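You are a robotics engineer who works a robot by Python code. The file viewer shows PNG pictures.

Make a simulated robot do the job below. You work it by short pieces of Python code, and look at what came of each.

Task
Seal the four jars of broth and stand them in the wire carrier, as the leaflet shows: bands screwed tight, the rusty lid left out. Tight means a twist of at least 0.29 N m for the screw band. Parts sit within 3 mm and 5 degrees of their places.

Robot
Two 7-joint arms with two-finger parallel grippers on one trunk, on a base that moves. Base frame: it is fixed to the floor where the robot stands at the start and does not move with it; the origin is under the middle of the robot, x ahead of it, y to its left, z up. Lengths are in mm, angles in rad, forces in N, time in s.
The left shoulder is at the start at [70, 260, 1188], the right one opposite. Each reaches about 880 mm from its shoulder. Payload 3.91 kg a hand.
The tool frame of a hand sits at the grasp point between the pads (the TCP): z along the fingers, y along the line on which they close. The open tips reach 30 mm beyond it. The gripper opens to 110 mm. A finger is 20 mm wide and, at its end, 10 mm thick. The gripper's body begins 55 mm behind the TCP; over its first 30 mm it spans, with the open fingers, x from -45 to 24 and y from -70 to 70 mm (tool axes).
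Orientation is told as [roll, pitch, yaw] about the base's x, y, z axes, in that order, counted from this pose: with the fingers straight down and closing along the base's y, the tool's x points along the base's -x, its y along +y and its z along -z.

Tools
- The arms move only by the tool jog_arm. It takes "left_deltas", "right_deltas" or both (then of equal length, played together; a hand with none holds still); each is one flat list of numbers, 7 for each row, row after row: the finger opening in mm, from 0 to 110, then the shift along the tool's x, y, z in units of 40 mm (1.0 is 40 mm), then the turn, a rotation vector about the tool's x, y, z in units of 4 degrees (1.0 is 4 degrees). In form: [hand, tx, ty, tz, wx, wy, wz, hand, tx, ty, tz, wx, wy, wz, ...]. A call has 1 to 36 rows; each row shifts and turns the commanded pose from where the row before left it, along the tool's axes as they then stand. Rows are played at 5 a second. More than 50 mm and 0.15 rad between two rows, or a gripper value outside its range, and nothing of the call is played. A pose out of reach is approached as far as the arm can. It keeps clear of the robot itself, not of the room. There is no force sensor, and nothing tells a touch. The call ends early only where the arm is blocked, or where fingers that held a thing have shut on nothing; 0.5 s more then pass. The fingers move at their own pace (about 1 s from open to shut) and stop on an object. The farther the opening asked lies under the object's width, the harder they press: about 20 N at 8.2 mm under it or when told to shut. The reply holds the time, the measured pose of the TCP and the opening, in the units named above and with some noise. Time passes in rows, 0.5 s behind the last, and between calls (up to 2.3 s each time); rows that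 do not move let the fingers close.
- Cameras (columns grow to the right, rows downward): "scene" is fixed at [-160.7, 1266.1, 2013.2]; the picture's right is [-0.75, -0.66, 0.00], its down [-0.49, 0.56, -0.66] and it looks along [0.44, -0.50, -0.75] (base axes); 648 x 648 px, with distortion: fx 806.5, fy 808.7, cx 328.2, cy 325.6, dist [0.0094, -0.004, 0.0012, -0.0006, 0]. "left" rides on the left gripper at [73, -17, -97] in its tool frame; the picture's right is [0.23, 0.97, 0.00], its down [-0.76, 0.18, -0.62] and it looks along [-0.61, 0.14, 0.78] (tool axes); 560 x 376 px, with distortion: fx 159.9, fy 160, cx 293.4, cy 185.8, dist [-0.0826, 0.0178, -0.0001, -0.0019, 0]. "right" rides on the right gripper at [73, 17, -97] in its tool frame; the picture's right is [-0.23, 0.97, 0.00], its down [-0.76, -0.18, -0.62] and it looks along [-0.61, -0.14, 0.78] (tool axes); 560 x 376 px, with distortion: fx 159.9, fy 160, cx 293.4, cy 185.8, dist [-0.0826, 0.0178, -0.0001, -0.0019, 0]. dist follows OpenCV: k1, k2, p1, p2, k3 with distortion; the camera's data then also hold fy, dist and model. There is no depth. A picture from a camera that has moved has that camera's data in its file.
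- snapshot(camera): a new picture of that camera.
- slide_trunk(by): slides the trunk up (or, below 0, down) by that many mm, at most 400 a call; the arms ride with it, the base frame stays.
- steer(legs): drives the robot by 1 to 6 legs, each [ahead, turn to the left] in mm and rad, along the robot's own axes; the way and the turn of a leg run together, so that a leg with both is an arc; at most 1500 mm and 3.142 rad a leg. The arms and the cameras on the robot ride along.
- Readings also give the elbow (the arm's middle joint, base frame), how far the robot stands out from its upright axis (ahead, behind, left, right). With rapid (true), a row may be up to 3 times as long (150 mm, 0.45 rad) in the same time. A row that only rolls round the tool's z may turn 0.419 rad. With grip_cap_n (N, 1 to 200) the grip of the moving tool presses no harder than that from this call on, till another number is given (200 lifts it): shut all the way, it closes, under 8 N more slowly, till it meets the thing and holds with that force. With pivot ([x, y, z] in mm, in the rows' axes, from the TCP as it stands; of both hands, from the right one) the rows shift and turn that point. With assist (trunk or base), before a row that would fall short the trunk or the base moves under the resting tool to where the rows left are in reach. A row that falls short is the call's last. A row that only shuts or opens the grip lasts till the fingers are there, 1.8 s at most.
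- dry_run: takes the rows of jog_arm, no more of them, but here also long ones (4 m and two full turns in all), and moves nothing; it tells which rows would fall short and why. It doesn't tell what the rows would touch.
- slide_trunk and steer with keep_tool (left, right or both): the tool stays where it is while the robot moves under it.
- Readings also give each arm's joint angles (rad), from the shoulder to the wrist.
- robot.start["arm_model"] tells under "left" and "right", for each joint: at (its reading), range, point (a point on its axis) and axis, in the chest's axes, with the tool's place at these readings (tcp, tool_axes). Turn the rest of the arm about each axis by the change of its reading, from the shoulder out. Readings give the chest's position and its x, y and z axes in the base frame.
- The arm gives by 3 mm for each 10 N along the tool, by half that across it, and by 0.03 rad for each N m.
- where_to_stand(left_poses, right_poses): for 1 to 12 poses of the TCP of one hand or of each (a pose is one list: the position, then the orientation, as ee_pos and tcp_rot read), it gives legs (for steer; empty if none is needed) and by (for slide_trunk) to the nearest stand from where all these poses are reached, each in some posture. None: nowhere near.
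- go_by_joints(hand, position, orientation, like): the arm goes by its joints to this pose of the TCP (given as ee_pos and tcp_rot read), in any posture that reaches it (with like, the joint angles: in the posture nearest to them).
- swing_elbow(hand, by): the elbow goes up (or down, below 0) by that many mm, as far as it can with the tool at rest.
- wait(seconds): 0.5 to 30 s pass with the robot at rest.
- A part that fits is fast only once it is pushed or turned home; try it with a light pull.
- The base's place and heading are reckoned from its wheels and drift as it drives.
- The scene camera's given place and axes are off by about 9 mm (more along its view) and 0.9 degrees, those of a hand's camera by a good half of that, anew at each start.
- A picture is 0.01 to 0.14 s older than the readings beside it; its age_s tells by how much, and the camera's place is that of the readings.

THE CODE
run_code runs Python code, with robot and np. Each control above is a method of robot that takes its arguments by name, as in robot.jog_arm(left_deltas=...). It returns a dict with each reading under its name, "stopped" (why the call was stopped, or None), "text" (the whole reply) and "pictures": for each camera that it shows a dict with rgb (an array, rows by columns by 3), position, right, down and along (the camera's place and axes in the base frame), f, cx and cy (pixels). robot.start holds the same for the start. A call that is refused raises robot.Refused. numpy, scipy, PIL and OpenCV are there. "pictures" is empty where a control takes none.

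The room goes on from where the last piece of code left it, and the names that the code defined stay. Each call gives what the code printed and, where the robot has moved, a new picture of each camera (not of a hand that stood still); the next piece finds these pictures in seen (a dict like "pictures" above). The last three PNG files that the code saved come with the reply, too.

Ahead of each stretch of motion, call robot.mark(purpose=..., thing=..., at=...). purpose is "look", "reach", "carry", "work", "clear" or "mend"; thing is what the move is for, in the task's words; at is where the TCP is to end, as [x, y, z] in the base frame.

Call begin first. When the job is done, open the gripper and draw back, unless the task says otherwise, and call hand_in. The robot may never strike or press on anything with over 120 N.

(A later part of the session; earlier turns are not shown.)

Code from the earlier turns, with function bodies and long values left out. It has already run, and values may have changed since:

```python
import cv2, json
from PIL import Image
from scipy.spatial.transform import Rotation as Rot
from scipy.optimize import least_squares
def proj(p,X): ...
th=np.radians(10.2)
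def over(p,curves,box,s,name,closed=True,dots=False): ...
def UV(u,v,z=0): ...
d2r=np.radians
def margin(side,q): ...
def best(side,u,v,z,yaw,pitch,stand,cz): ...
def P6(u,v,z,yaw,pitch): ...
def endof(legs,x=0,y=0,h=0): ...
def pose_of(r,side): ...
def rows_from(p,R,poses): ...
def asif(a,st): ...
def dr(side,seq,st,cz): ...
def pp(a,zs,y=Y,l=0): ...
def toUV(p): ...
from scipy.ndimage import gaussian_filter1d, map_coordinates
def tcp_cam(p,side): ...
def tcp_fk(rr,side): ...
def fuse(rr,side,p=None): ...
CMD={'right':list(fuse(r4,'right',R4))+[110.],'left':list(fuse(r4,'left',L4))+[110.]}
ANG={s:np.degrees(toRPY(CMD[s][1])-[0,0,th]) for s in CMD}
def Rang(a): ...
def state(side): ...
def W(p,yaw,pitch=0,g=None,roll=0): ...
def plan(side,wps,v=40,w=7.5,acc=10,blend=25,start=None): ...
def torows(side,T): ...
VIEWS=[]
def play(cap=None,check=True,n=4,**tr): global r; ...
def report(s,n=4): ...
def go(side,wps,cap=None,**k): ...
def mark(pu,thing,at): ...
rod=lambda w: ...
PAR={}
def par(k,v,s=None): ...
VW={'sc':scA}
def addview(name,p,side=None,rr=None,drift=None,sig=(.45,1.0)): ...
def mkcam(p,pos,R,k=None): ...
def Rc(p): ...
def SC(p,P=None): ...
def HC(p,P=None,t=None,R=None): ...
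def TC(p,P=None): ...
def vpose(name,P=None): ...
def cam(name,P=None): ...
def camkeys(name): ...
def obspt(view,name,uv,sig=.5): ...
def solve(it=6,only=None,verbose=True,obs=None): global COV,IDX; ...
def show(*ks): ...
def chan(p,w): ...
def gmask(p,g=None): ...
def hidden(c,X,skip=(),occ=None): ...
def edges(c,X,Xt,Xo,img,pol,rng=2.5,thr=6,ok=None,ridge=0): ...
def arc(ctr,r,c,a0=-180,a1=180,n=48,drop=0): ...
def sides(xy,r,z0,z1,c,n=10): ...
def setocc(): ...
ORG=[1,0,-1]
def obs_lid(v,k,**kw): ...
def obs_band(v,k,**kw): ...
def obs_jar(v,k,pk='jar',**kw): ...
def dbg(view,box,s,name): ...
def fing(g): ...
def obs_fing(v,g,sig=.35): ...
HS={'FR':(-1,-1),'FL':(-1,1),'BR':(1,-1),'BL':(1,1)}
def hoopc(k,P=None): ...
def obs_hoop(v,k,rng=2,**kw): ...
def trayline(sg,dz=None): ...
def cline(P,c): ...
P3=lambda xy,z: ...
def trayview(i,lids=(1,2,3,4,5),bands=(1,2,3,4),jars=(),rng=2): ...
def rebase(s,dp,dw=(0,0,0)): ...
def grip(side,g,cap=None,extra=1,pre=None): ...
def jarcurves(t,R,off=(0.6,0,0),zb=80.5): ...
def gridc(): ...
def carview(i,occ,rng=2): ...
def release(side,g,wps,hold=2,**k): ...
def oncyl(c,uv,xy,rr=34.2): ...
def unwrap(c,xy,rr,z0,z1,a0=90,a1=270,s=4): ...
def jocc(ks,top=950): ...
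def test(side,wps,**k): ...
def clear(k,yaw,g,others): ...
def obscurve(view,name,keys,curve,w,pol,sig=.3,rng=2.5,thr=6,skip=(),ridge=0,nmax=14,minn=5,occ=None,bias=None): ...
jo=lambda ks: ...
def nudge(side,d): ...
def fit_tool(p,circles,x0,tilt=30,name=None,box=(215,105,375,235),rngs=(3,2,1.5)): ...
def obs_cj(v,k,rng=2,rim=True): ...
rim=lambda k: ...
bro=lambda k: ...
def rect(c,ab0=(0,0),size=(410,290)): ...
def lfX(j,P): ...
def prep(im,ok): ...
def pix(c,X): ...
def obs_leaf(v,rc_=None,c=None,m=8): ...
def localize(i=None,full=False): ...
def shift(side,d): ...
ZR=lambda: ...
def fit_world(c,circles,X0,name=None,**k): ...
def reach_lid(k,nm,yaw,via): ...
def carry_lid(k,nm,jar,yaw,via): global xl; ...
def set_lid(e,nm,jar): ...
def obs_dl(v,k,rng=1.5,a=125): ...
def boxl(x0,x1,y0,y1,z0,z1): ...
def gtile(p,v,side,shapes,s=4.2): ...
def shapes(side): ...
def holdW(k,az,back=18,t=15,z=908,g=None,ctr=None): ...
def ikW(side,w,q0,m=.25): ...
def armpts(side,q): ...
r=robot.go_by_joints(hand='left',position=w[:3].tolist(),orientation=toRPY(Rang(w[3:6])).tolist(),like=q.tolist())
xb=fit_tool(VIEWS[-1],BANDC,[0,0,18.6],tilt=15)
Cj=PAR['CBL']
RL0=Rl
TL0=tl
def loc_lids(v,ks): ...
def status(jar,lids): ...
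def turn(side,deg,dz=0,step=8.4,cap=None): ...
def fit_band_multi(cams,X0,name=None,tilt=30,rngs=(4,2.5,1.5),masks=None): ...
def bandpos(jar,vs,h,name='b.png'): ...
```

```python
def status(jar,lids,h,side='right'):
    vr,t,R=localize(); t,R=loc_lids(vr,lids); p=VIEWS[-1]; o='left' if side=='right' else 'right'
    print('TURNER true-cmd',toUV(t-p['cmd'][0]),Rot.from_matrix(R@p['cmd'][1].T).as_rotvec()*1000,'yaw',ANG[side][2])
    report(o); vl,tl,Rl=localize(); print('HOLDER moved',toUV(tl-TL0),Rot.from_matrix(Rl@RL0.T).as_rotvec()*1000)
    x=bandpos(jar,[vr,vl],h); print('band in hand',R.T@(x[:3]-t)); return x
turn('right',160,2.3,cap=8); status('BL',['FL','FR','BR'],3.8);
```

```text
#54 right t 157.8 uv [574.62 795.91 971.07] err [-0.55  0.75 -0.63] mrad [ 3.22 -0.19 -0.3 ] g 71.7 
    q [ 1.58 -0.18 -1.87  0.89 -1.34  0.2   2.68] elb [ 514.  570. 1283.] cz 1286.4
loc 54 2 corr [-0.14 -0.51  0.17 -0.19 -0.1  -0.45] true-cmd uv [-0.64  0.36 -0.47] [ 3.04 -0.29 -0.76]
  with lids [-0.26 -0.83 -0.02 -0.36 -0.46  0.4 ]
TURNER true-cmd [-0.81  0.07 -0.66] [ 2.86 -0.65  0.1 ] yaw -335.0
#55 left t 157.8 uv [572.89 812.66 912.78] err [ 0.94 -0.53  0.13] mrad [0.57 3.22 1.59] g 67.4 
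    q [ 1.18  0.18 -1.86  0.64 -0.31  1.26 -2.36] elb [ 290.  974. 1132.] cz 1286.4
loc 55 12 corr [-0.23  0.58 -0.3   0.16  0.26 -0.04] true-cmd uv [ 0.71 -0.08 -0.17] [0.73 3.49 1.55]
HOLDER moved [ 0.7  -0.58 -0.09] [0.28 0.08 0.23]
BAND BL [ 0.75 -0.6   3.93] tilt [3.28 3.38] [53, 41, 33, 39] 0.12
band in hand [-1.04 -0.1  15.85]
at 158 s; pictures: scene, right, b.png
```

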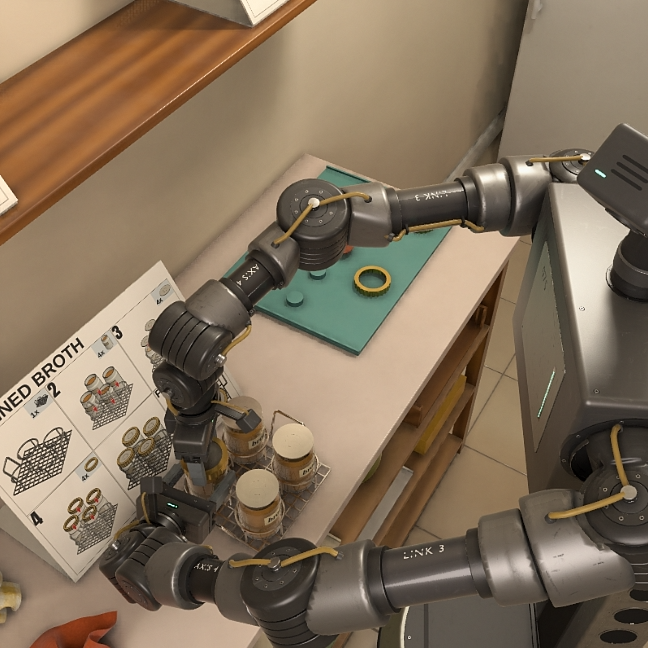

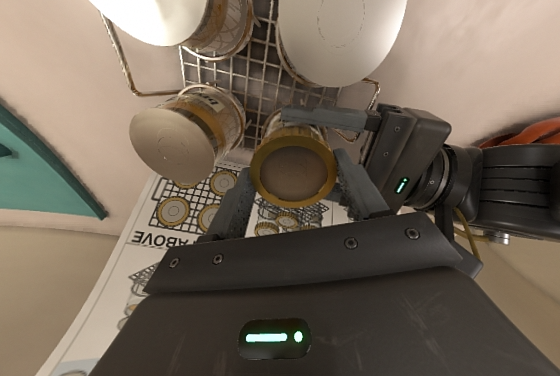

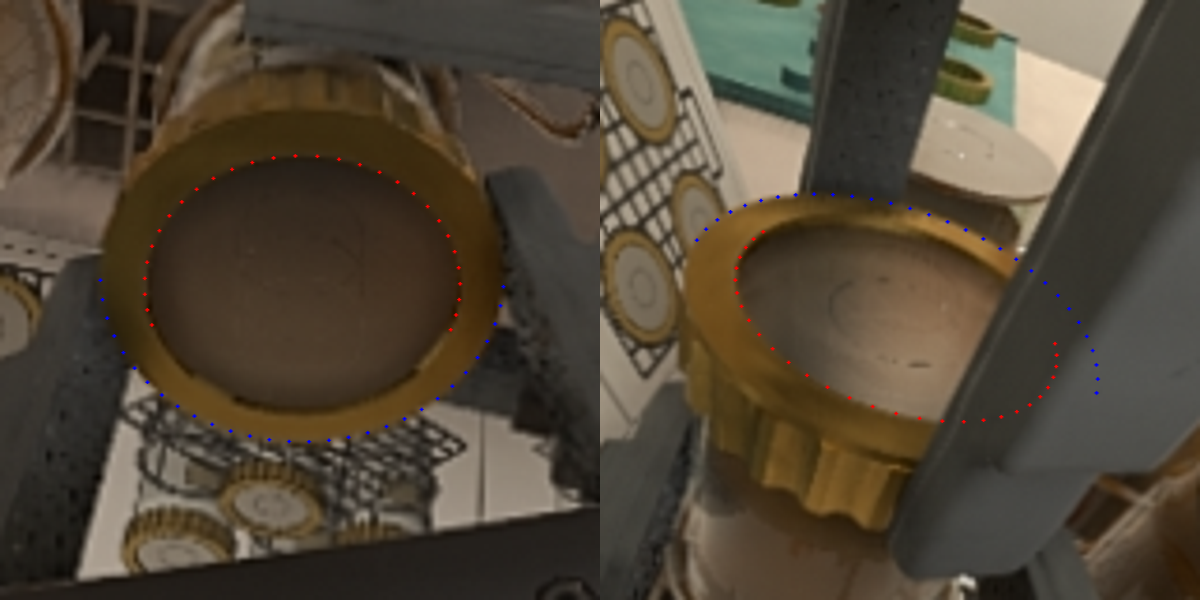

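```python
def label_edge(c,xy,a0=110,a1=170):
    A,Z=np.meshgrid(d2r(np.arange(a0,a1,.25))+th,np.arange(897,913,1.))
    uv=proj(c,np.c_[xy[0]+34.2*np.cos(A.ravel()),xy[1]+34.2*np.sin(A.ravel()),Z.ravel()]).reshape(*A.shape,2).astype(np.float32)
    pr=cv2.remap(chan(c,[0,.5,.5]),uv[...,0],uv[...,1],cv2.INTER_CUBIC).mean(0); g=gaussian_filter1d(pr,4,order=1)
    return a0+.25*g.argmax()+43-180-(np.degrees(PAR['car'][2]/1000)-10.2)
for k in HS: print(k,label_edge(cam('sc5'),PAR['C'+k],120,155).round(1),label_edge(cam('42'),PAR['C'+k],120,155).round(1),toUV(P3(PAR['C'+k]-hoopc(k)[:2],0)))
print(test('left',[holdW('BL',-88,ctr=hoopc('BL')[:2])],v=5))
```

```text
FR 1.2 2.2 [0.43 1.74 0.  ]
FL 2.5 1.7 [0.12 0.18 0.  ]
BR 2.0 2.0 [0.25 0.82 0.  ]
BL 8.5 7.5 [ 0.57 -0.54  0.  ]
every row is in reach
at 158 s; pictures: scene
```

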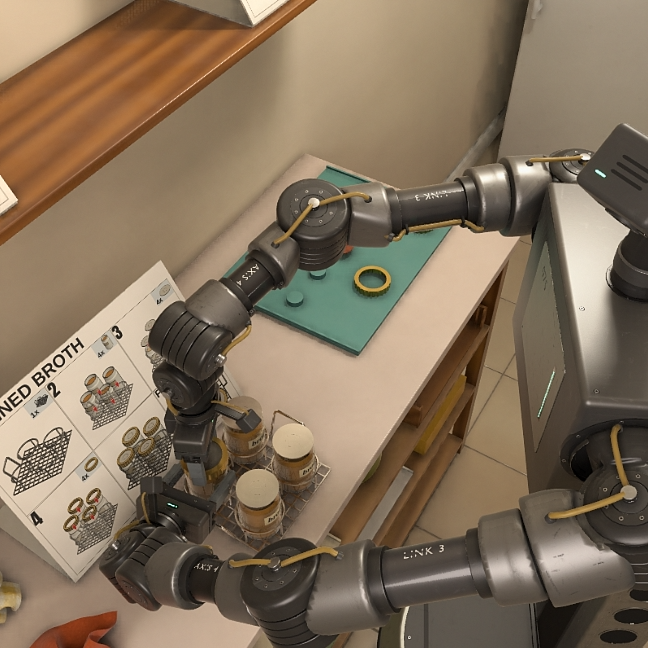

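```python
def unwind_rows(side,deg,g=84,d=(0,0,0)):
    a=state(side); a[6]=g; T=[a.copy()]
    n=int(np.ceil((deg-8)/23)); 
    for i in range(n): a[5]+=(deg-8)/n; T.append(a.copy())
    a[5]+=8; a[:3]+=d; T.append(a.copy()); return np.array(T)
Hc=hoopc('BL')[:2]
TL=plan('left',[holdW('BL',-88,ctr=Hc-UV(.5,-.3)[:2])],v=5,acc=2); TL=np.r_[[state('left')],TL]; print(len(TL))
play(right=unwind_rows('right',180,d=P3(Hc,971.2)-UV(-.4,.5)-CMD['right'][0]),left=TL)
vr,t,R=localize(len(VIEWS)-2); t,R=loc_lids(vr,['FL','FR','BR']); vl,tl,Rl=localize()
x=bandpos('BL',[vr,vl],3.9); print('band in hand',R.T@(x[:3]-t),'off hoop',toUV(P3(x[:2]-Hc,0)))
```

```text
4
#56 right t 160.5 uv [573.96 797.67 971.65] err [-0.6   1.41  0.45] mrad [-4.4   0.38  6.45] g 83.6 
    q [ 1.72 -0.23 -2.21  1.02 -1.04  0.46 -0.24] elb [ 502.  578. 1325.] cz 1287.6
#57 left t 160.5 uv [573.27 814.65 912.64] err [ 0.41  0.38 -0.01] mrad [-1.46  1.67  4.22] g 67.4 
    q [ 1.16  0.03 -1.98  0.32 -0.24  1.53 -2.35] elb [ 313.  922. 1124.] cz 1287.6
loc 56 8 corr [ 0.35 -0.81  0.02  0.26 -0.37 -2.46] true-cmd uv [-0.14  0.64  0.46] [-4.14  0.02  3.99]
  with lids [ 0.32 -0.77  0.02  0.24 -0.71 -2.59]
loc 57 14 corr [-0.41  0.22 -0.31 -0.45  0.36  0.56] true-cmd uv [ 0.1   0.59 -0.33] [-1.91  2.03  4.78]
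BAND BL [-1.2   0.98  3.72] tilt [-1.46 -2.94] [60, 50, 44, 48] 0.19
band in hand [-0.64 -0.65 16.67] off hoop [-0.63  0.44  0.  ]
at 160 s; pictures: scene, right, left, b.png
```

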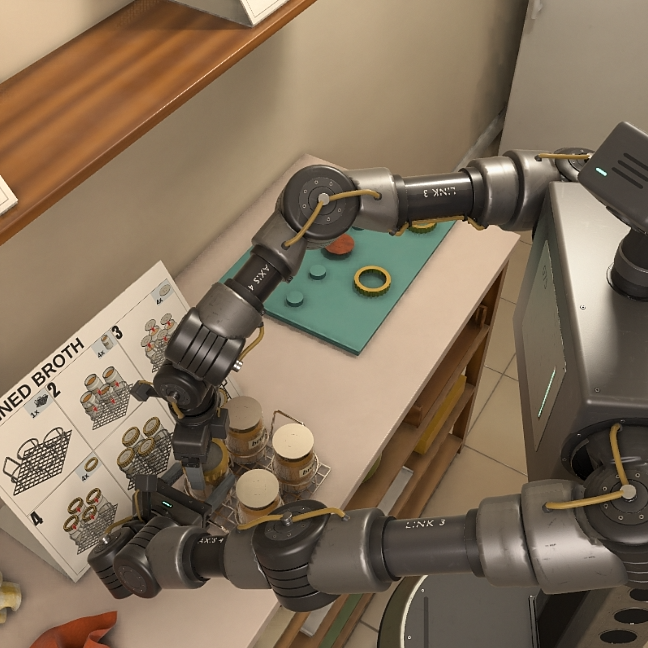

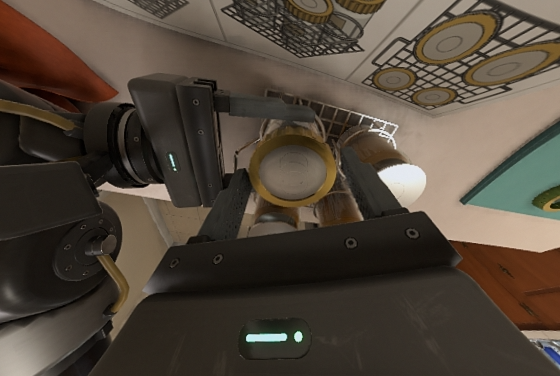

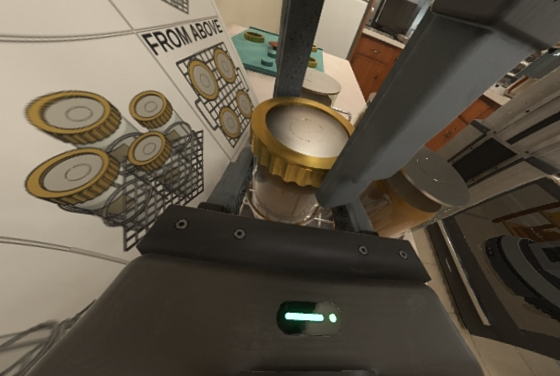

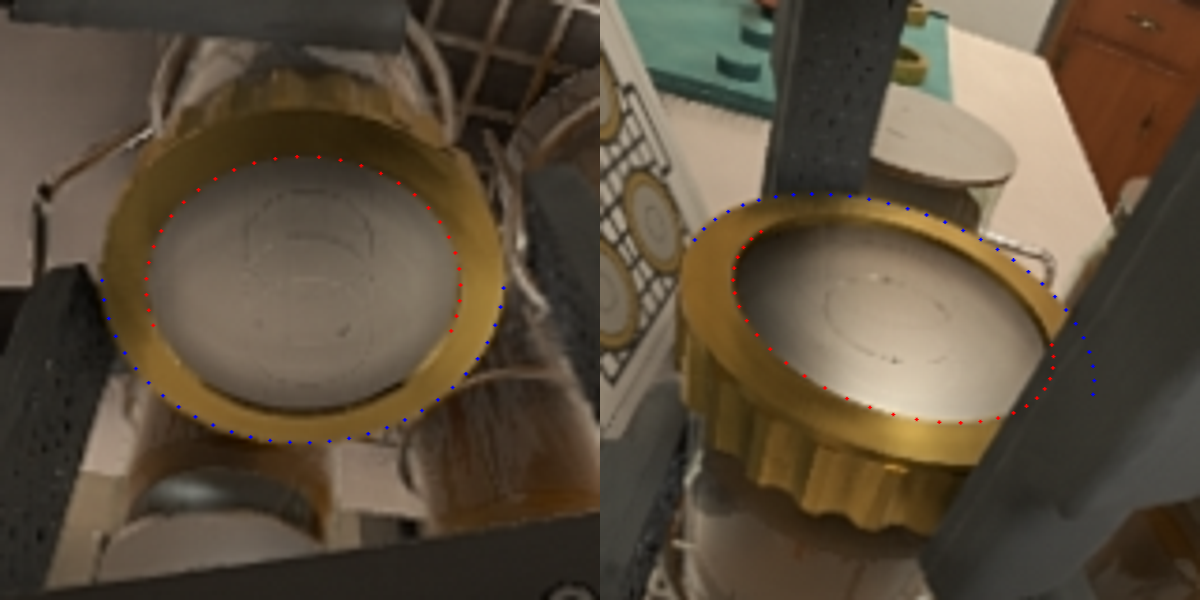

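```python
TL0,RL0=tl,Rl
grip('right',0,cap=8,pre=nudge('right',[-.5,-.5,0]),extra=0)
turn('right',60,.85); status('BL',['FL','FR','BR'],3);
```

```text
#58 right t 161.7 uv [573.74 798.55 972.06] err [-0.28  2.12  0.86] mrad [-3.19 -1.89 -2.88] g 72.6 
    q [ 1.72 -0.23 -2.21  1.02 -1.05  0.46 -0.23] elb [ 502.  578. 1325.] cz 1287.6
#59 right t 163.8 uv [573.87 797.43 970.39] err [0.05 1.04 0.04] mrad [-2.61 -1.34  3.66] g 72.5 
    q [ 1.61 -0.2  -1.96  0.91 -1.28  0.27  0.63] elb [ 508.  576. 1291.] cz 1287.6
loc 59 13 corr [ 0.29 -0.81  0.35 -0.6   0.13  0.86] true-cmd uv [0.37 0.17 0.39] [-3.21 -1.2   4.52]
  with lids [ 0.25 -0.75  0.25 -0.43 -0.2   0.6 ]
TURNER true-cmd [0.35 0.24 0.3 ] [-3.04 -1.53  4.26] yaw -215.0
#60 left t 163.8 uv [573.09 814.59 912.26] err [ 0.24  0.29 -0.39] mrad [-2.92  1.32  2.08] g 67.4 
    q [ 1.15  0.03 -1.98  0.31 -0.24  1.54 -2.34] elb [ 313.  923. 1123.] cz 1287.6
loc 60 11 corr [-0.34  0.21  0.01  0.41  0.21 -0.29] true-cmd uv [-0.    0.51 -0.38] [-2.51  1.53  1.79]
HOLDER moved [-0.11 -0.07 -0.05] [-0.6  -0.5  -2.99]
BAND BL [-1.08  0.95  2.95] tilt [-2.1  -1.11] [53, 19, 32, 39] 0.13
band in hand [-0.77 -0.04 16.43]
at 164 s; pictures: scene, right, b.png
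```

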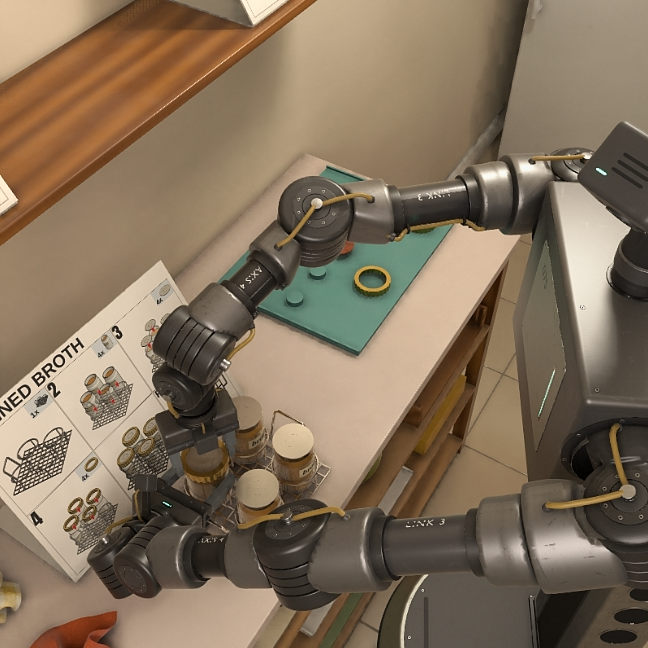

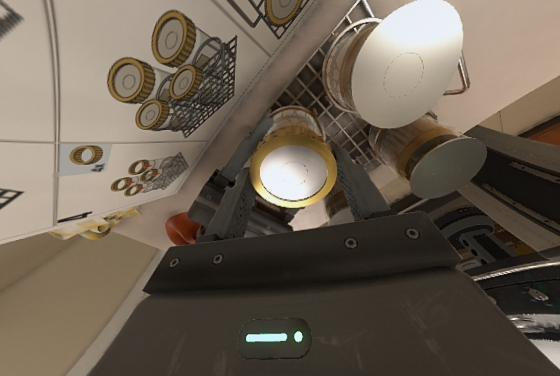

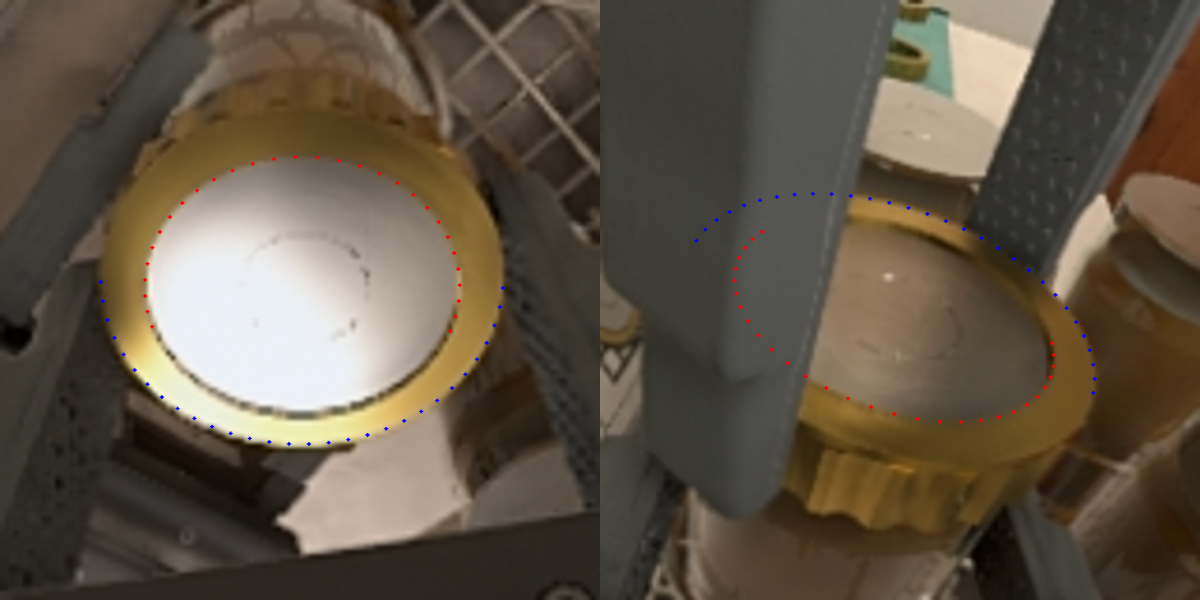

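```python
turn('right',25,.3); x=status('BL',['FL','FR','BR'],2.7)
def ribs(i,x,frame='tool',s=8,a0=-70,a1=70):
    c=cam(str(i)) if str(i) in VW else HC(VIEWS[i]); b=np.arctan2(*(c['position'][:2]-x[:2])[::-1])
    if frame=='tool': b=np.arctan2(c['R'][1,0],c['R'][0,0])+d2r(-13 if c['side']=='right' else 13)
    A,Z=np.meshgrid(d2r(np.arange(a0,a1,1/s))+b,x[2]+np.arange(4,-20,-.2))
    uv=proj(c,np.c_[x[0]+36.8*np.cos(A.ravel()),x[1]+36.8*np.sin(A.ravel()),Z.ravel()]).reshape(*A.shape,2).astype(np.float32)
    im=cv2.remap(c['rgb'],uv[...,0],uv[...,1],cv2.INTER_CUBIC).astype(float); im=np.clip((im-im.mean())*2+120,0,255).astype(np.uint8)
    for a in range(a0,a1,10): cv2.line(im,((a-a0)*s,0),((a-a0)*s,10),(0,0,255),1)
    return im
xx=lambda h:P3(x[:2],PAR['dz'][0]+h)
Image.fromarray(np.concatenate([ribs(56,xx(3.7)),ribs(59,xx(2.95)),ribs(61,x),ribs(57,xx(3.7),'w'),ribs(60,xx(2.95),'w'),ribs(62,x,'w')])).save('a.png')
```

```text
#61 right t 165.0 uv [573.72 797.91 970.41] err [-0.19  1.49  0.36] mrad [-4.32 -0.72  4.09] g 72.5 
    q [ 1.63 -0.2  -2.    0.93 -1.25  0.31  1.09] elb [ 507.  575. 1295.] cz 1287.0
loc 61 17 corr [ 0.17 -1.56 -0.1   0.26  0.38 -0.33] true-cmd uv [-0.03 -0.06  0.26] [-4.05 -0.34  3.75]
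  with lids [ 0.24 -1.56 -0.17  0.62  0.35 -0.01]
TURNER true-cmd [ 0.04 -0.08  0.18] [-3.7  -0.37  4.07] yaw -240.0
#62 left t 165.0 uv [573.03 814.44 912.22] err [ 0.21  0.13 -0.44] mrad [-2.57  1.64  1.83] g 67.4 
    q [ 1.16  0.03 -1.98  0.32 -0.26  1.53 -2.36] elb [ 312.  924. 1124.] cz 1287.0
loc 62 10 corr [-0.28  0.37  0.07  0.29  0.15 -0.15] true-cmd uv [ 0.02  0.51 -0.37] [-2.28  1.79  1.68]
HOLDER moved [-0.08 -0.08 -0.04] [-0.37 -0.25 -3.1 ]
BAND BL [-1.14  0.95  2.65] tilt [-1.06 -1.86] [53, 18, 50, 51] 0.13
band in hand [-0.87 -0.11 16.31]
at 165 s; pictures: scene, right, b.png, a.png
```

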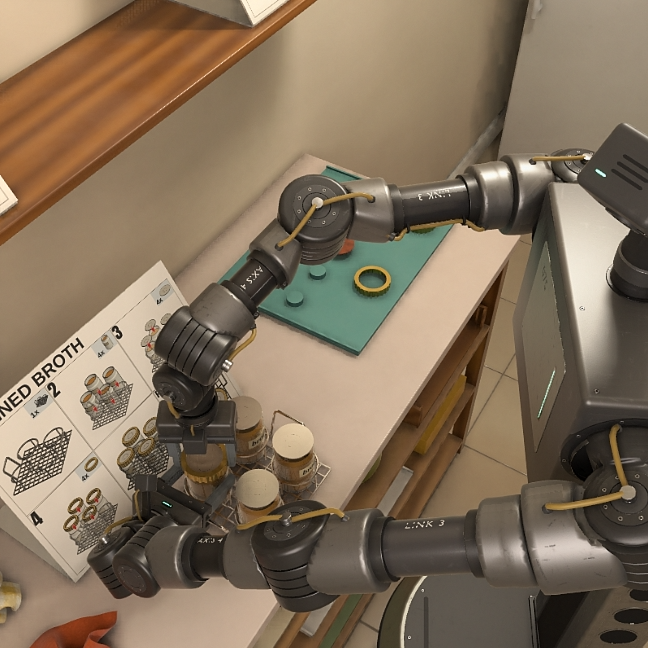

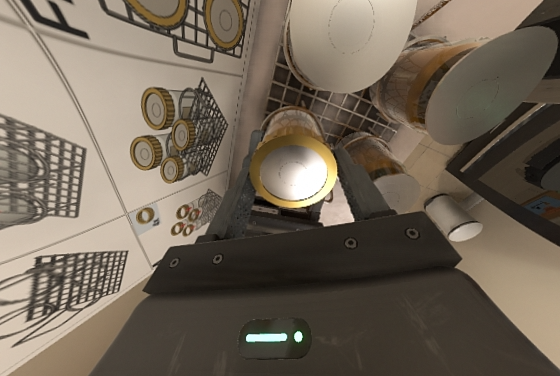

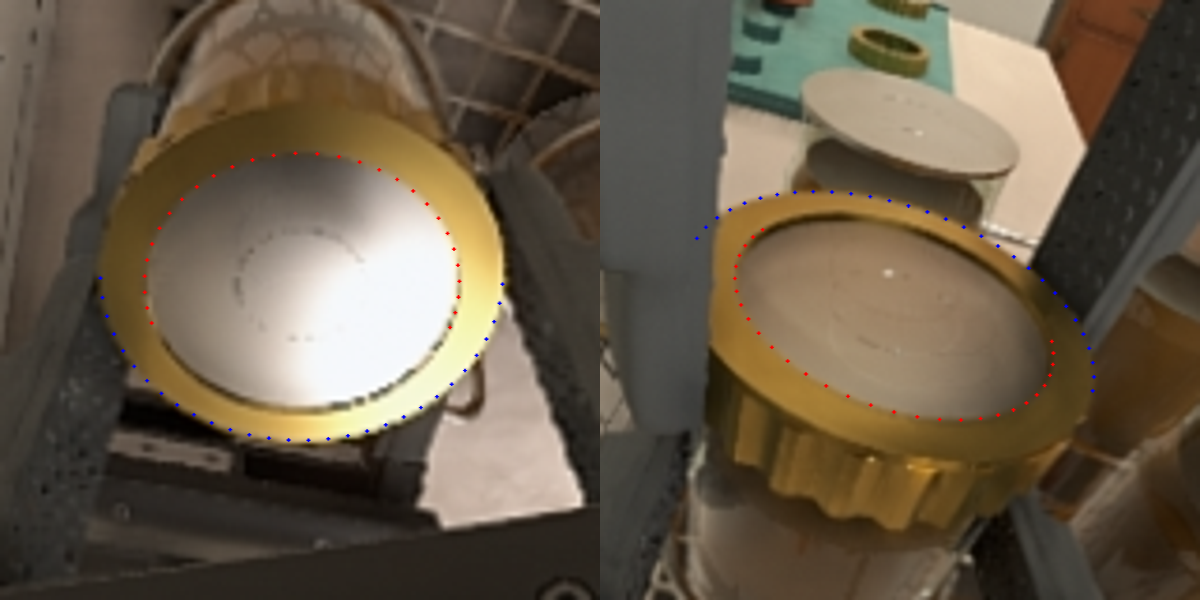

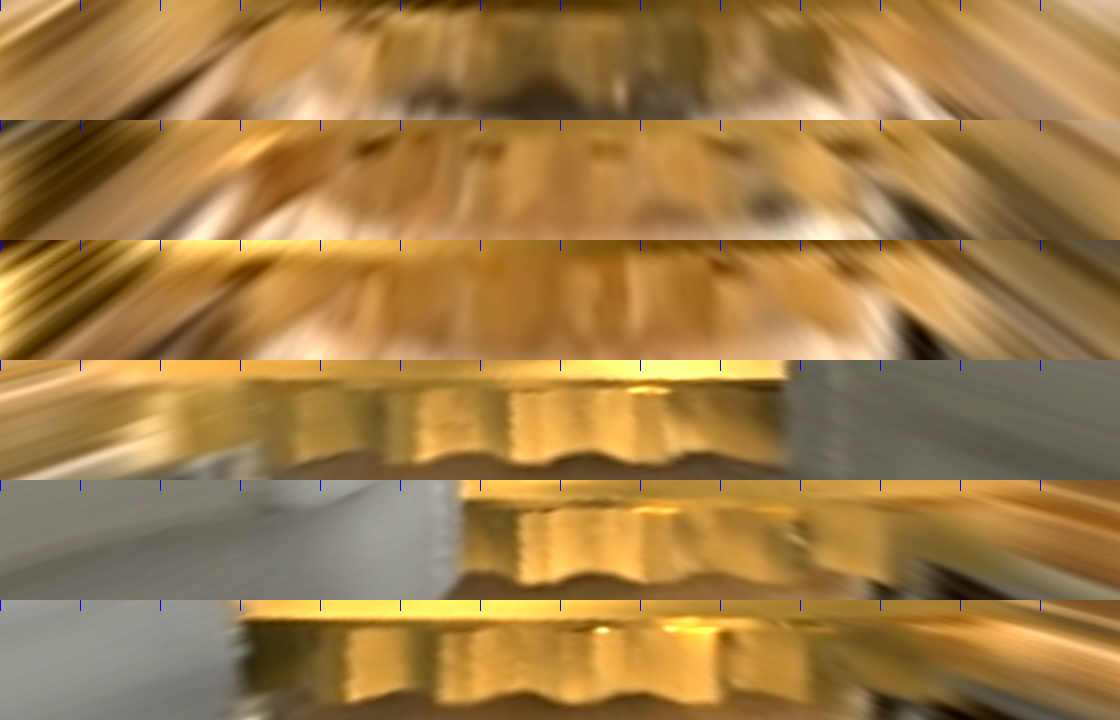

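```python
turn('right',45,.5); x=status('BL',['FL','FR','BR'],2.1)
Image.fromarray(np.concatenate([ribs(61,xx(2.65)),ribs(63,x),ribs(62,xx(2.65),'w'),ribs(64,x,'w')])).save('a.png')
```

```text
#63 right t 166.7 uv [572.83 797.42 969.9 ] err [-0.97  0.85  0.35] mrad [-2.76  1.49 -0.96] g 72.4 
    q [ 1.62 -0.2  -1.99  0.92 -1.26  0.3   1.87] elb [ 509.  575. 1293.] cz 1285.5
loc 63 10 corr [ 0.23 -0.89 -0.16 -1.05  0.    0.06] true-cmd uv [-0.74  0.1   0.19] [-3.81  1.49 -0.9 ]
  with lids [ 0.36 -0.96 -0.36 -1.06 -0.7   0.61]
TURNER true-cmd [-0.62  0.   -0.01] [-3.82  0.79 -0.36] yaw -285.0
#64 left t 166.7 uv [572.83 814.25 912.13] err [ 0.04 -0.09 -0.53] mrad [-2.84  1.44  1.74] g 67.4 
    q [ 1.16  0.03 -1.98  0.33 -0.26  1.53 -2.36] elb [ 315.  925. 1125.] cz 1285.5
loc 64 12 corr [-0.21  0.6   0.16  0.19  0.14  0.16] true-cmd uv [-0.07  0.54 -0.37] [-2.66  1.58  1.9 ]
HOLDER moved [-0.17 -0.05 -0.04] [-0.75 -0.45 -2.89]
BAND BL [-1.2   1.05  2.05] tilt [-0.38 -0.22] [53, 40, 51, 59] 0.11
band in hand [-0.87 -0.06 16.22]
at 167 s; pictures: scene, right, b.png, a.png
```

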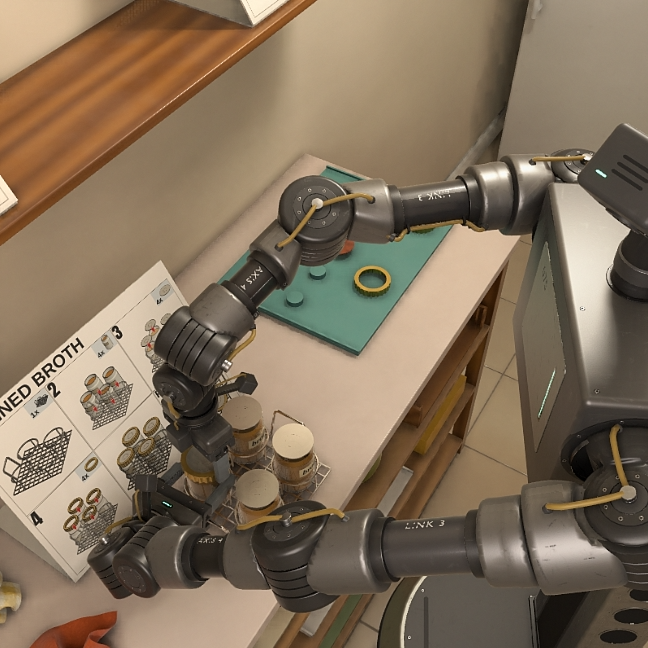

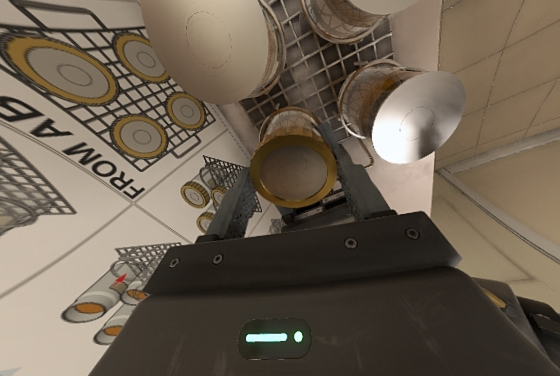

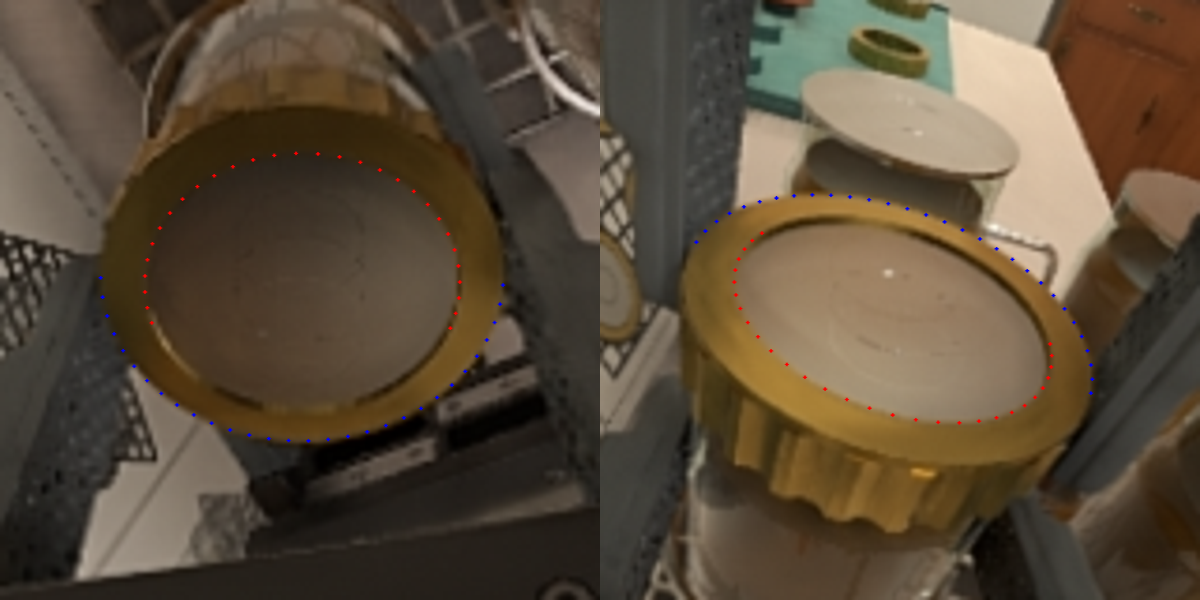

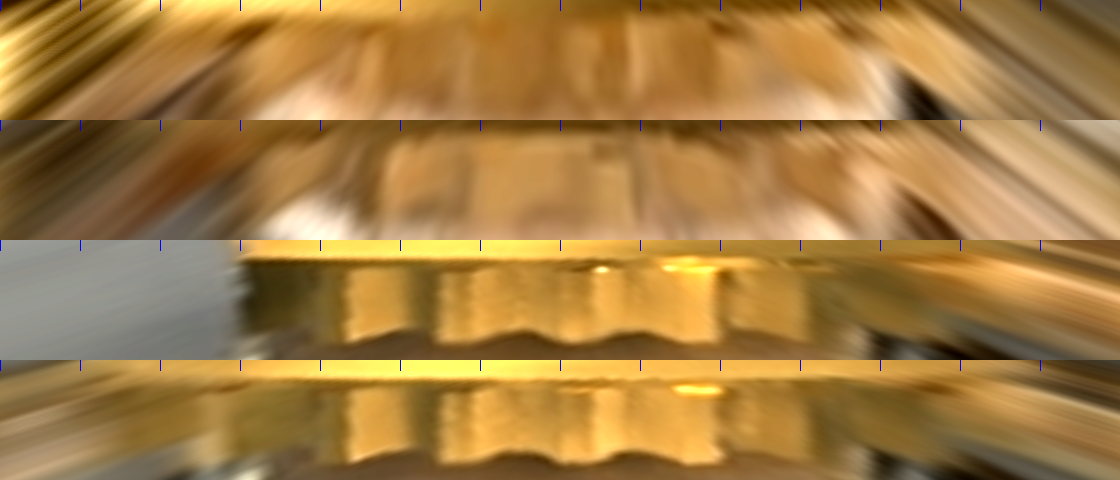

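```python
turn('right',50,.5); x=status('BL',['FL','FR','BR'],1.5)
Image.fromarray(np.concatenate([ribs(63,xx(2.05)),ribs(65,x),ribs(64,xx(2.05),'w'),ribs(66,x,'w')])).save('a.png')
```

```text
#65 right t 168.5 uv [574.14 797.49 968.89] err [ 0.3   1.15 -0.16] mrad [ 1.16 -0.15  3.81] g 72.6 
    q [ 1.6  -0.19 -1.92  0.9  -1.3   0.24  2.7 ] elb [ 511.  574. 1286.] cz 1288.3
loc 65 2 corr [-0.15 -0.86  0.42 -0.38 -0.28 -0.73] true-cmd uv [0.19 0.25 0.25] [ 0.77 -0.44  3.08]
  with lids [-0.41 -1.27  0.34 -0.62 -0.32  0.62]
TURNER true-cmd [-0.13 -0.1   0.17] [ 0.54 -0.47  4.43] yaw -335.0
#66 left t 168.5 uv [572.39 813.3  912.91] err [-0.22 -1.1   0.26] mrad [-1.71  0.31 -3.71] g 67.4 
    q [ 1.15  0.02 -1.99  0.31 -0.23  1.54 -2.34] elb [ 310.  924. 1123.] cz 1288.3
loc 66 14 corr [-0.25  0.37 -0.51  0.12  0.46 -0.02] true-cmd uv [-0.59 -0.63 -0.26] [-1.58  0.77 -3.73]
HOLDER moved [-0.69 -1.22  0.07] [ 0.32 -1.26 -8.51]
BAND BL [-1.8  -0.21  1.98] tilt [ 1.38 -2.93] [52, 41, 36, 43] 0.18
band in hand [ 0.94  0.   15.97]
at 168 s; pictures: scene, right, b.png, a.png
```

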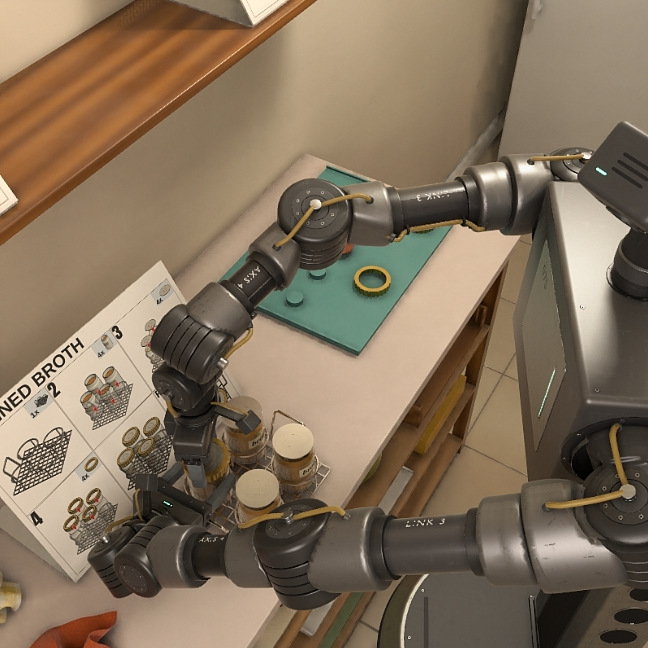

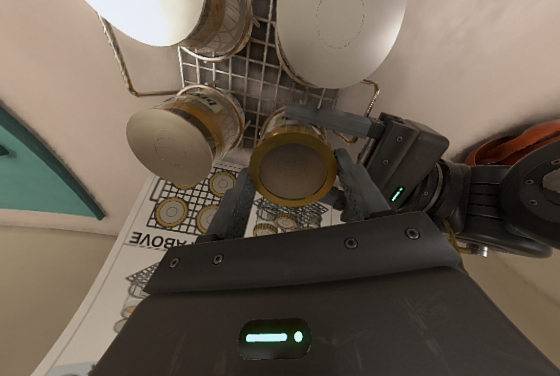

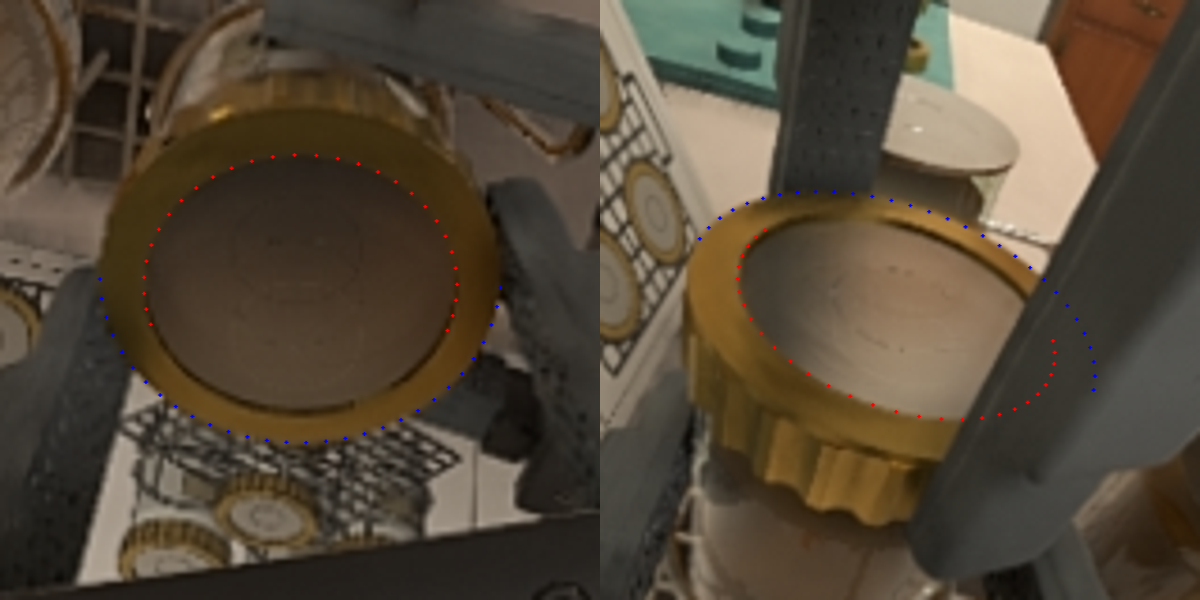

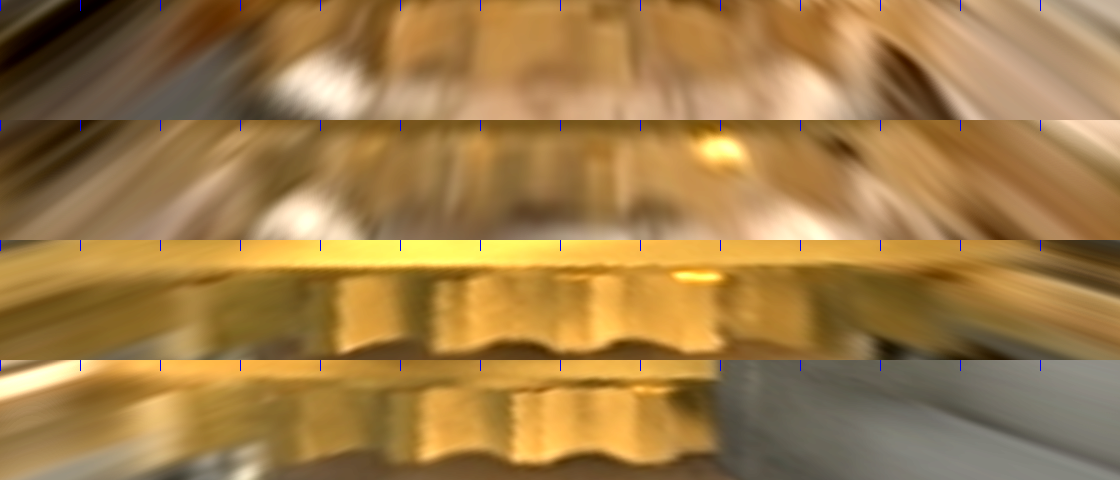

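```python
a=over(VIEWS[54],[],(240,90,380,170),9,None); b=over(VIEWS[65],[],(240,90,380,170),9,None)
Image.fromarray((255*(np.concatenate([a,b])/255)**.7).astype(np.uint8)).save('a.png')
a=over(VIEWS[64],[],(225,150,365,240),7,None); b=over(VIEWS[66],[],(225,150,365,240),7,None)
Image.fromarray((255*(np.concatenate([a,b])/255)**.7).astype(np.uint8)).save('b.png')
print(r['text'])
```

```text
time_s: 168.5
left_ee_pos: [419.8, 901.4, 912.3]
left_tcp_rot: [0.005, 1.311, 1.786]
left_opening: 67.4
left_joint angles: [1.154, 0.024, -1.988, 0.311, -0.23, 1.543, -2.339]
left_elbow: [141.7, 964.4, 1123.2]
right_ee_pos: [424.3, 886.9, 968.2]
right_tcp_rot: [0.001, -0.001, 0.617]
right_opening: 72.6
right_joint angles: [1.597, -0.192, -1.923, 0.897, -1.302, 0.241, 2.702]
right_elbow: [401.6, 655.3, 1285.5]
right joints allow a turn about the tool's z of: [0.349, -6.109]
trunk travel left (down, up): [-798.0, 142.0]
robot x, y, heading: [-45.1, 523.7, 0.635]
stands out: [736.0, 284.0, 328.0, 327.0]
chest position: [-44.9, 525.2, 1288.3]
chest axes: [[0.8072, 0.5903, -0.0002], [-0.5903, 0.8072, -0.0002], [0.0, 0.0003, 1.0]]
at 168 s; pictures: a.png, b.png
```

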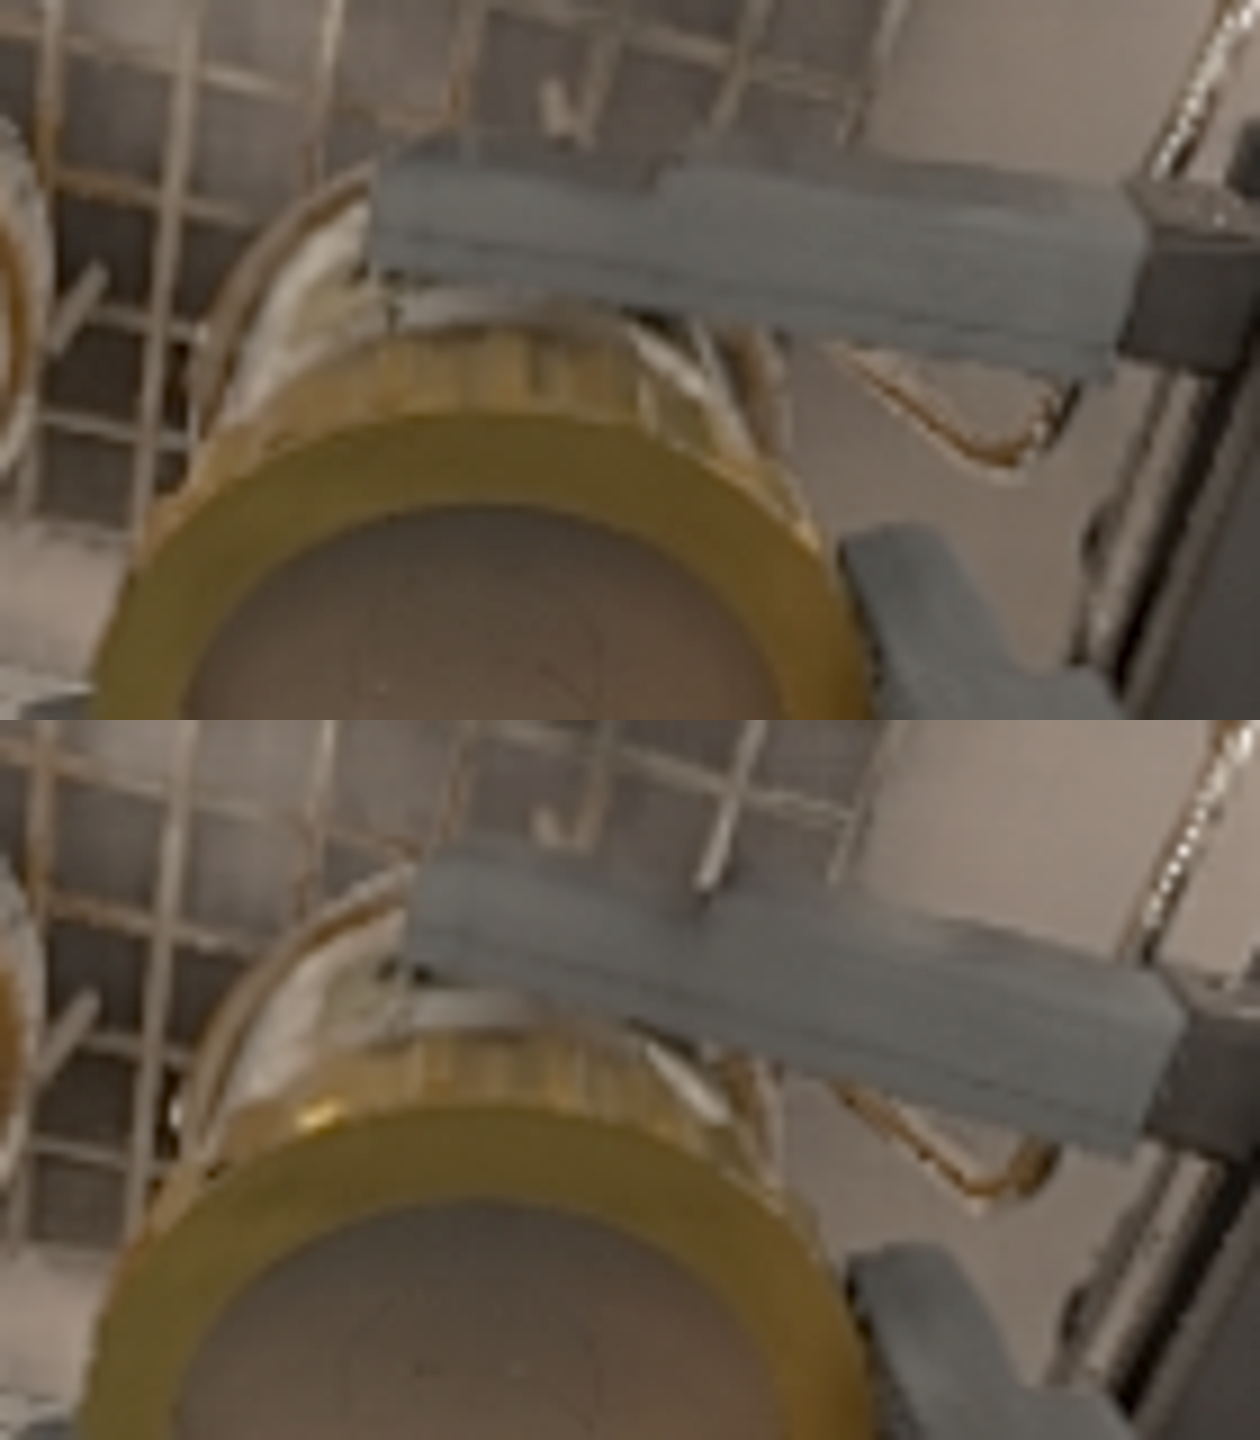

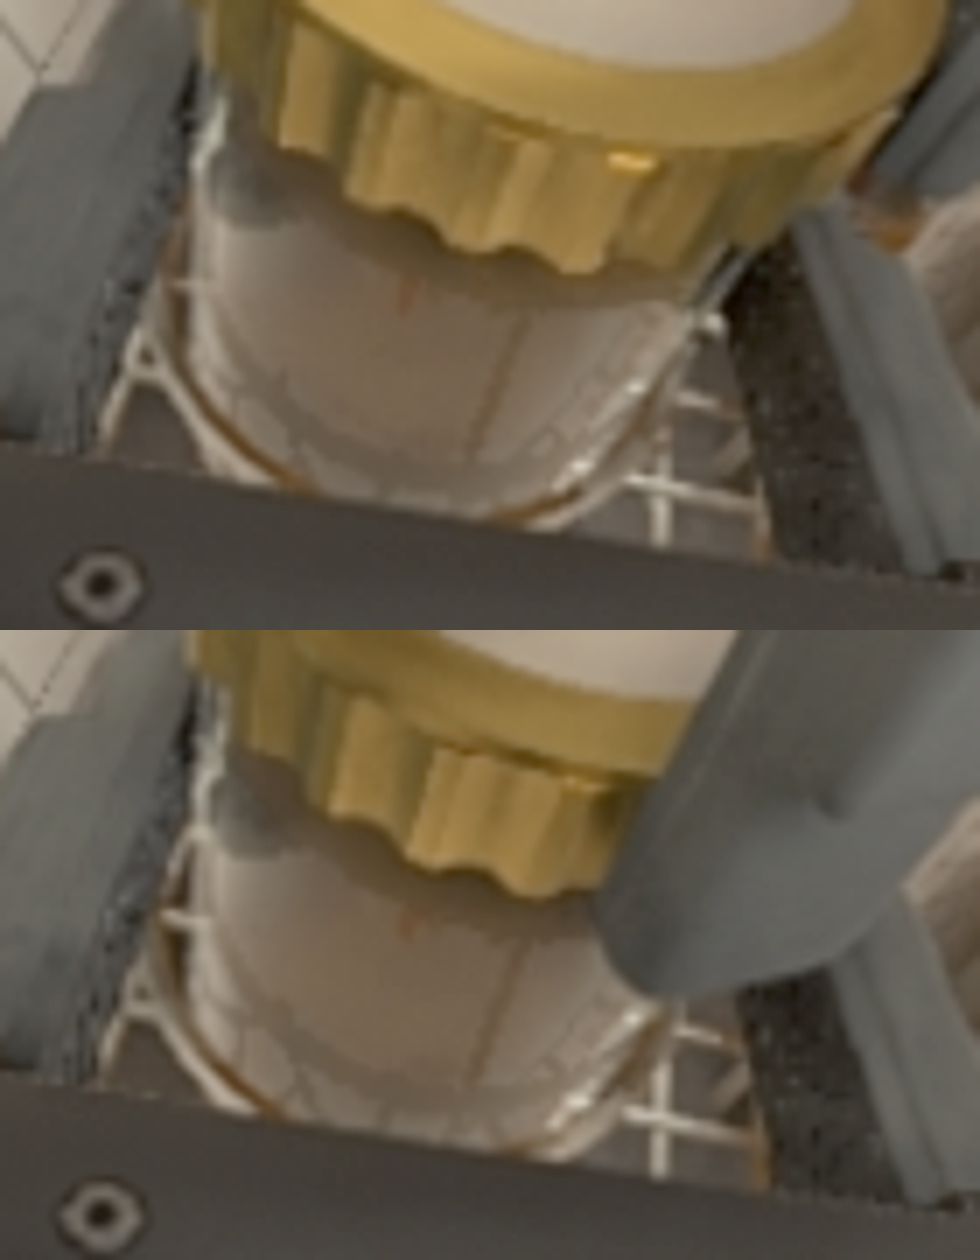

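```python
TL0,RL0=vpose('64')
a=state('right'); T=np.repeat(a[None],5,0); T[:,5]-=np.array([0,0,1,2,3])
play(cap=16,right=T); x0=x; x=status('BL',['FL','FR','BR'],2)
Image.fromarray(np.concatenate([ribs(65,x0),ribs(67,x),ribs(66,x0,'w'),ribs(68,x,'w')])).save('a.png')
```

```text
#67 right t 169.6 uv [573.82 797.45 969.1 ] err [-0.    1.06  0.05] mrad [ 1.02 -0.43 12.57] g 72.5 
    q [ 1.59 -0.19 -1.91  0.89 -1.31  0.23  2.74] elb [ 510.  572. 1285.] cz 1288.2
loc 67 2 corr [ 0.2   0.2   0.18 -0.15 -0.13  0.33] true-cmd uv [0.42 1.2  0.23] [ 0.87 -0.55 12.9 ]
  with lids [-0.23 -0.7   0.15 -0.45  0.23  3.91]
TURNER true-cmd [-0.17  0.39  0.2 ] [ 0.57 -0.19 16.48] yaw -338.0
#68 left t 169.6 uv [572.34 813.77 912.96] err [-0.35 -0.65  0.3 ] mrad [-1.75  0.81 -5.08] g 67.4 
    q [ 1.15  0.02 -1.99  0.3  -0.23  1.55 -2.34] elb [ 312.  924. 1123.] cz 1288.2
loc 68 14 corr [-0.29  0.24 -0.52 -0.14  0.41  0.19] true-cmd uv [-0.7  -0.29 -0.22] [-1.89  1.22 -4.89]
HOLDER moved [-0.63 -0.82  0.15] [ 0.76 -0.37 -6.79]
BAND BL [-1.86  0.24  2.13] tilt [1.89 1.27] [52, 41, 35, 42] 0.11
band in hand [ 0.97 -0.07 15.84]
at 170 s; pictures: scene, b.png, a.png
```

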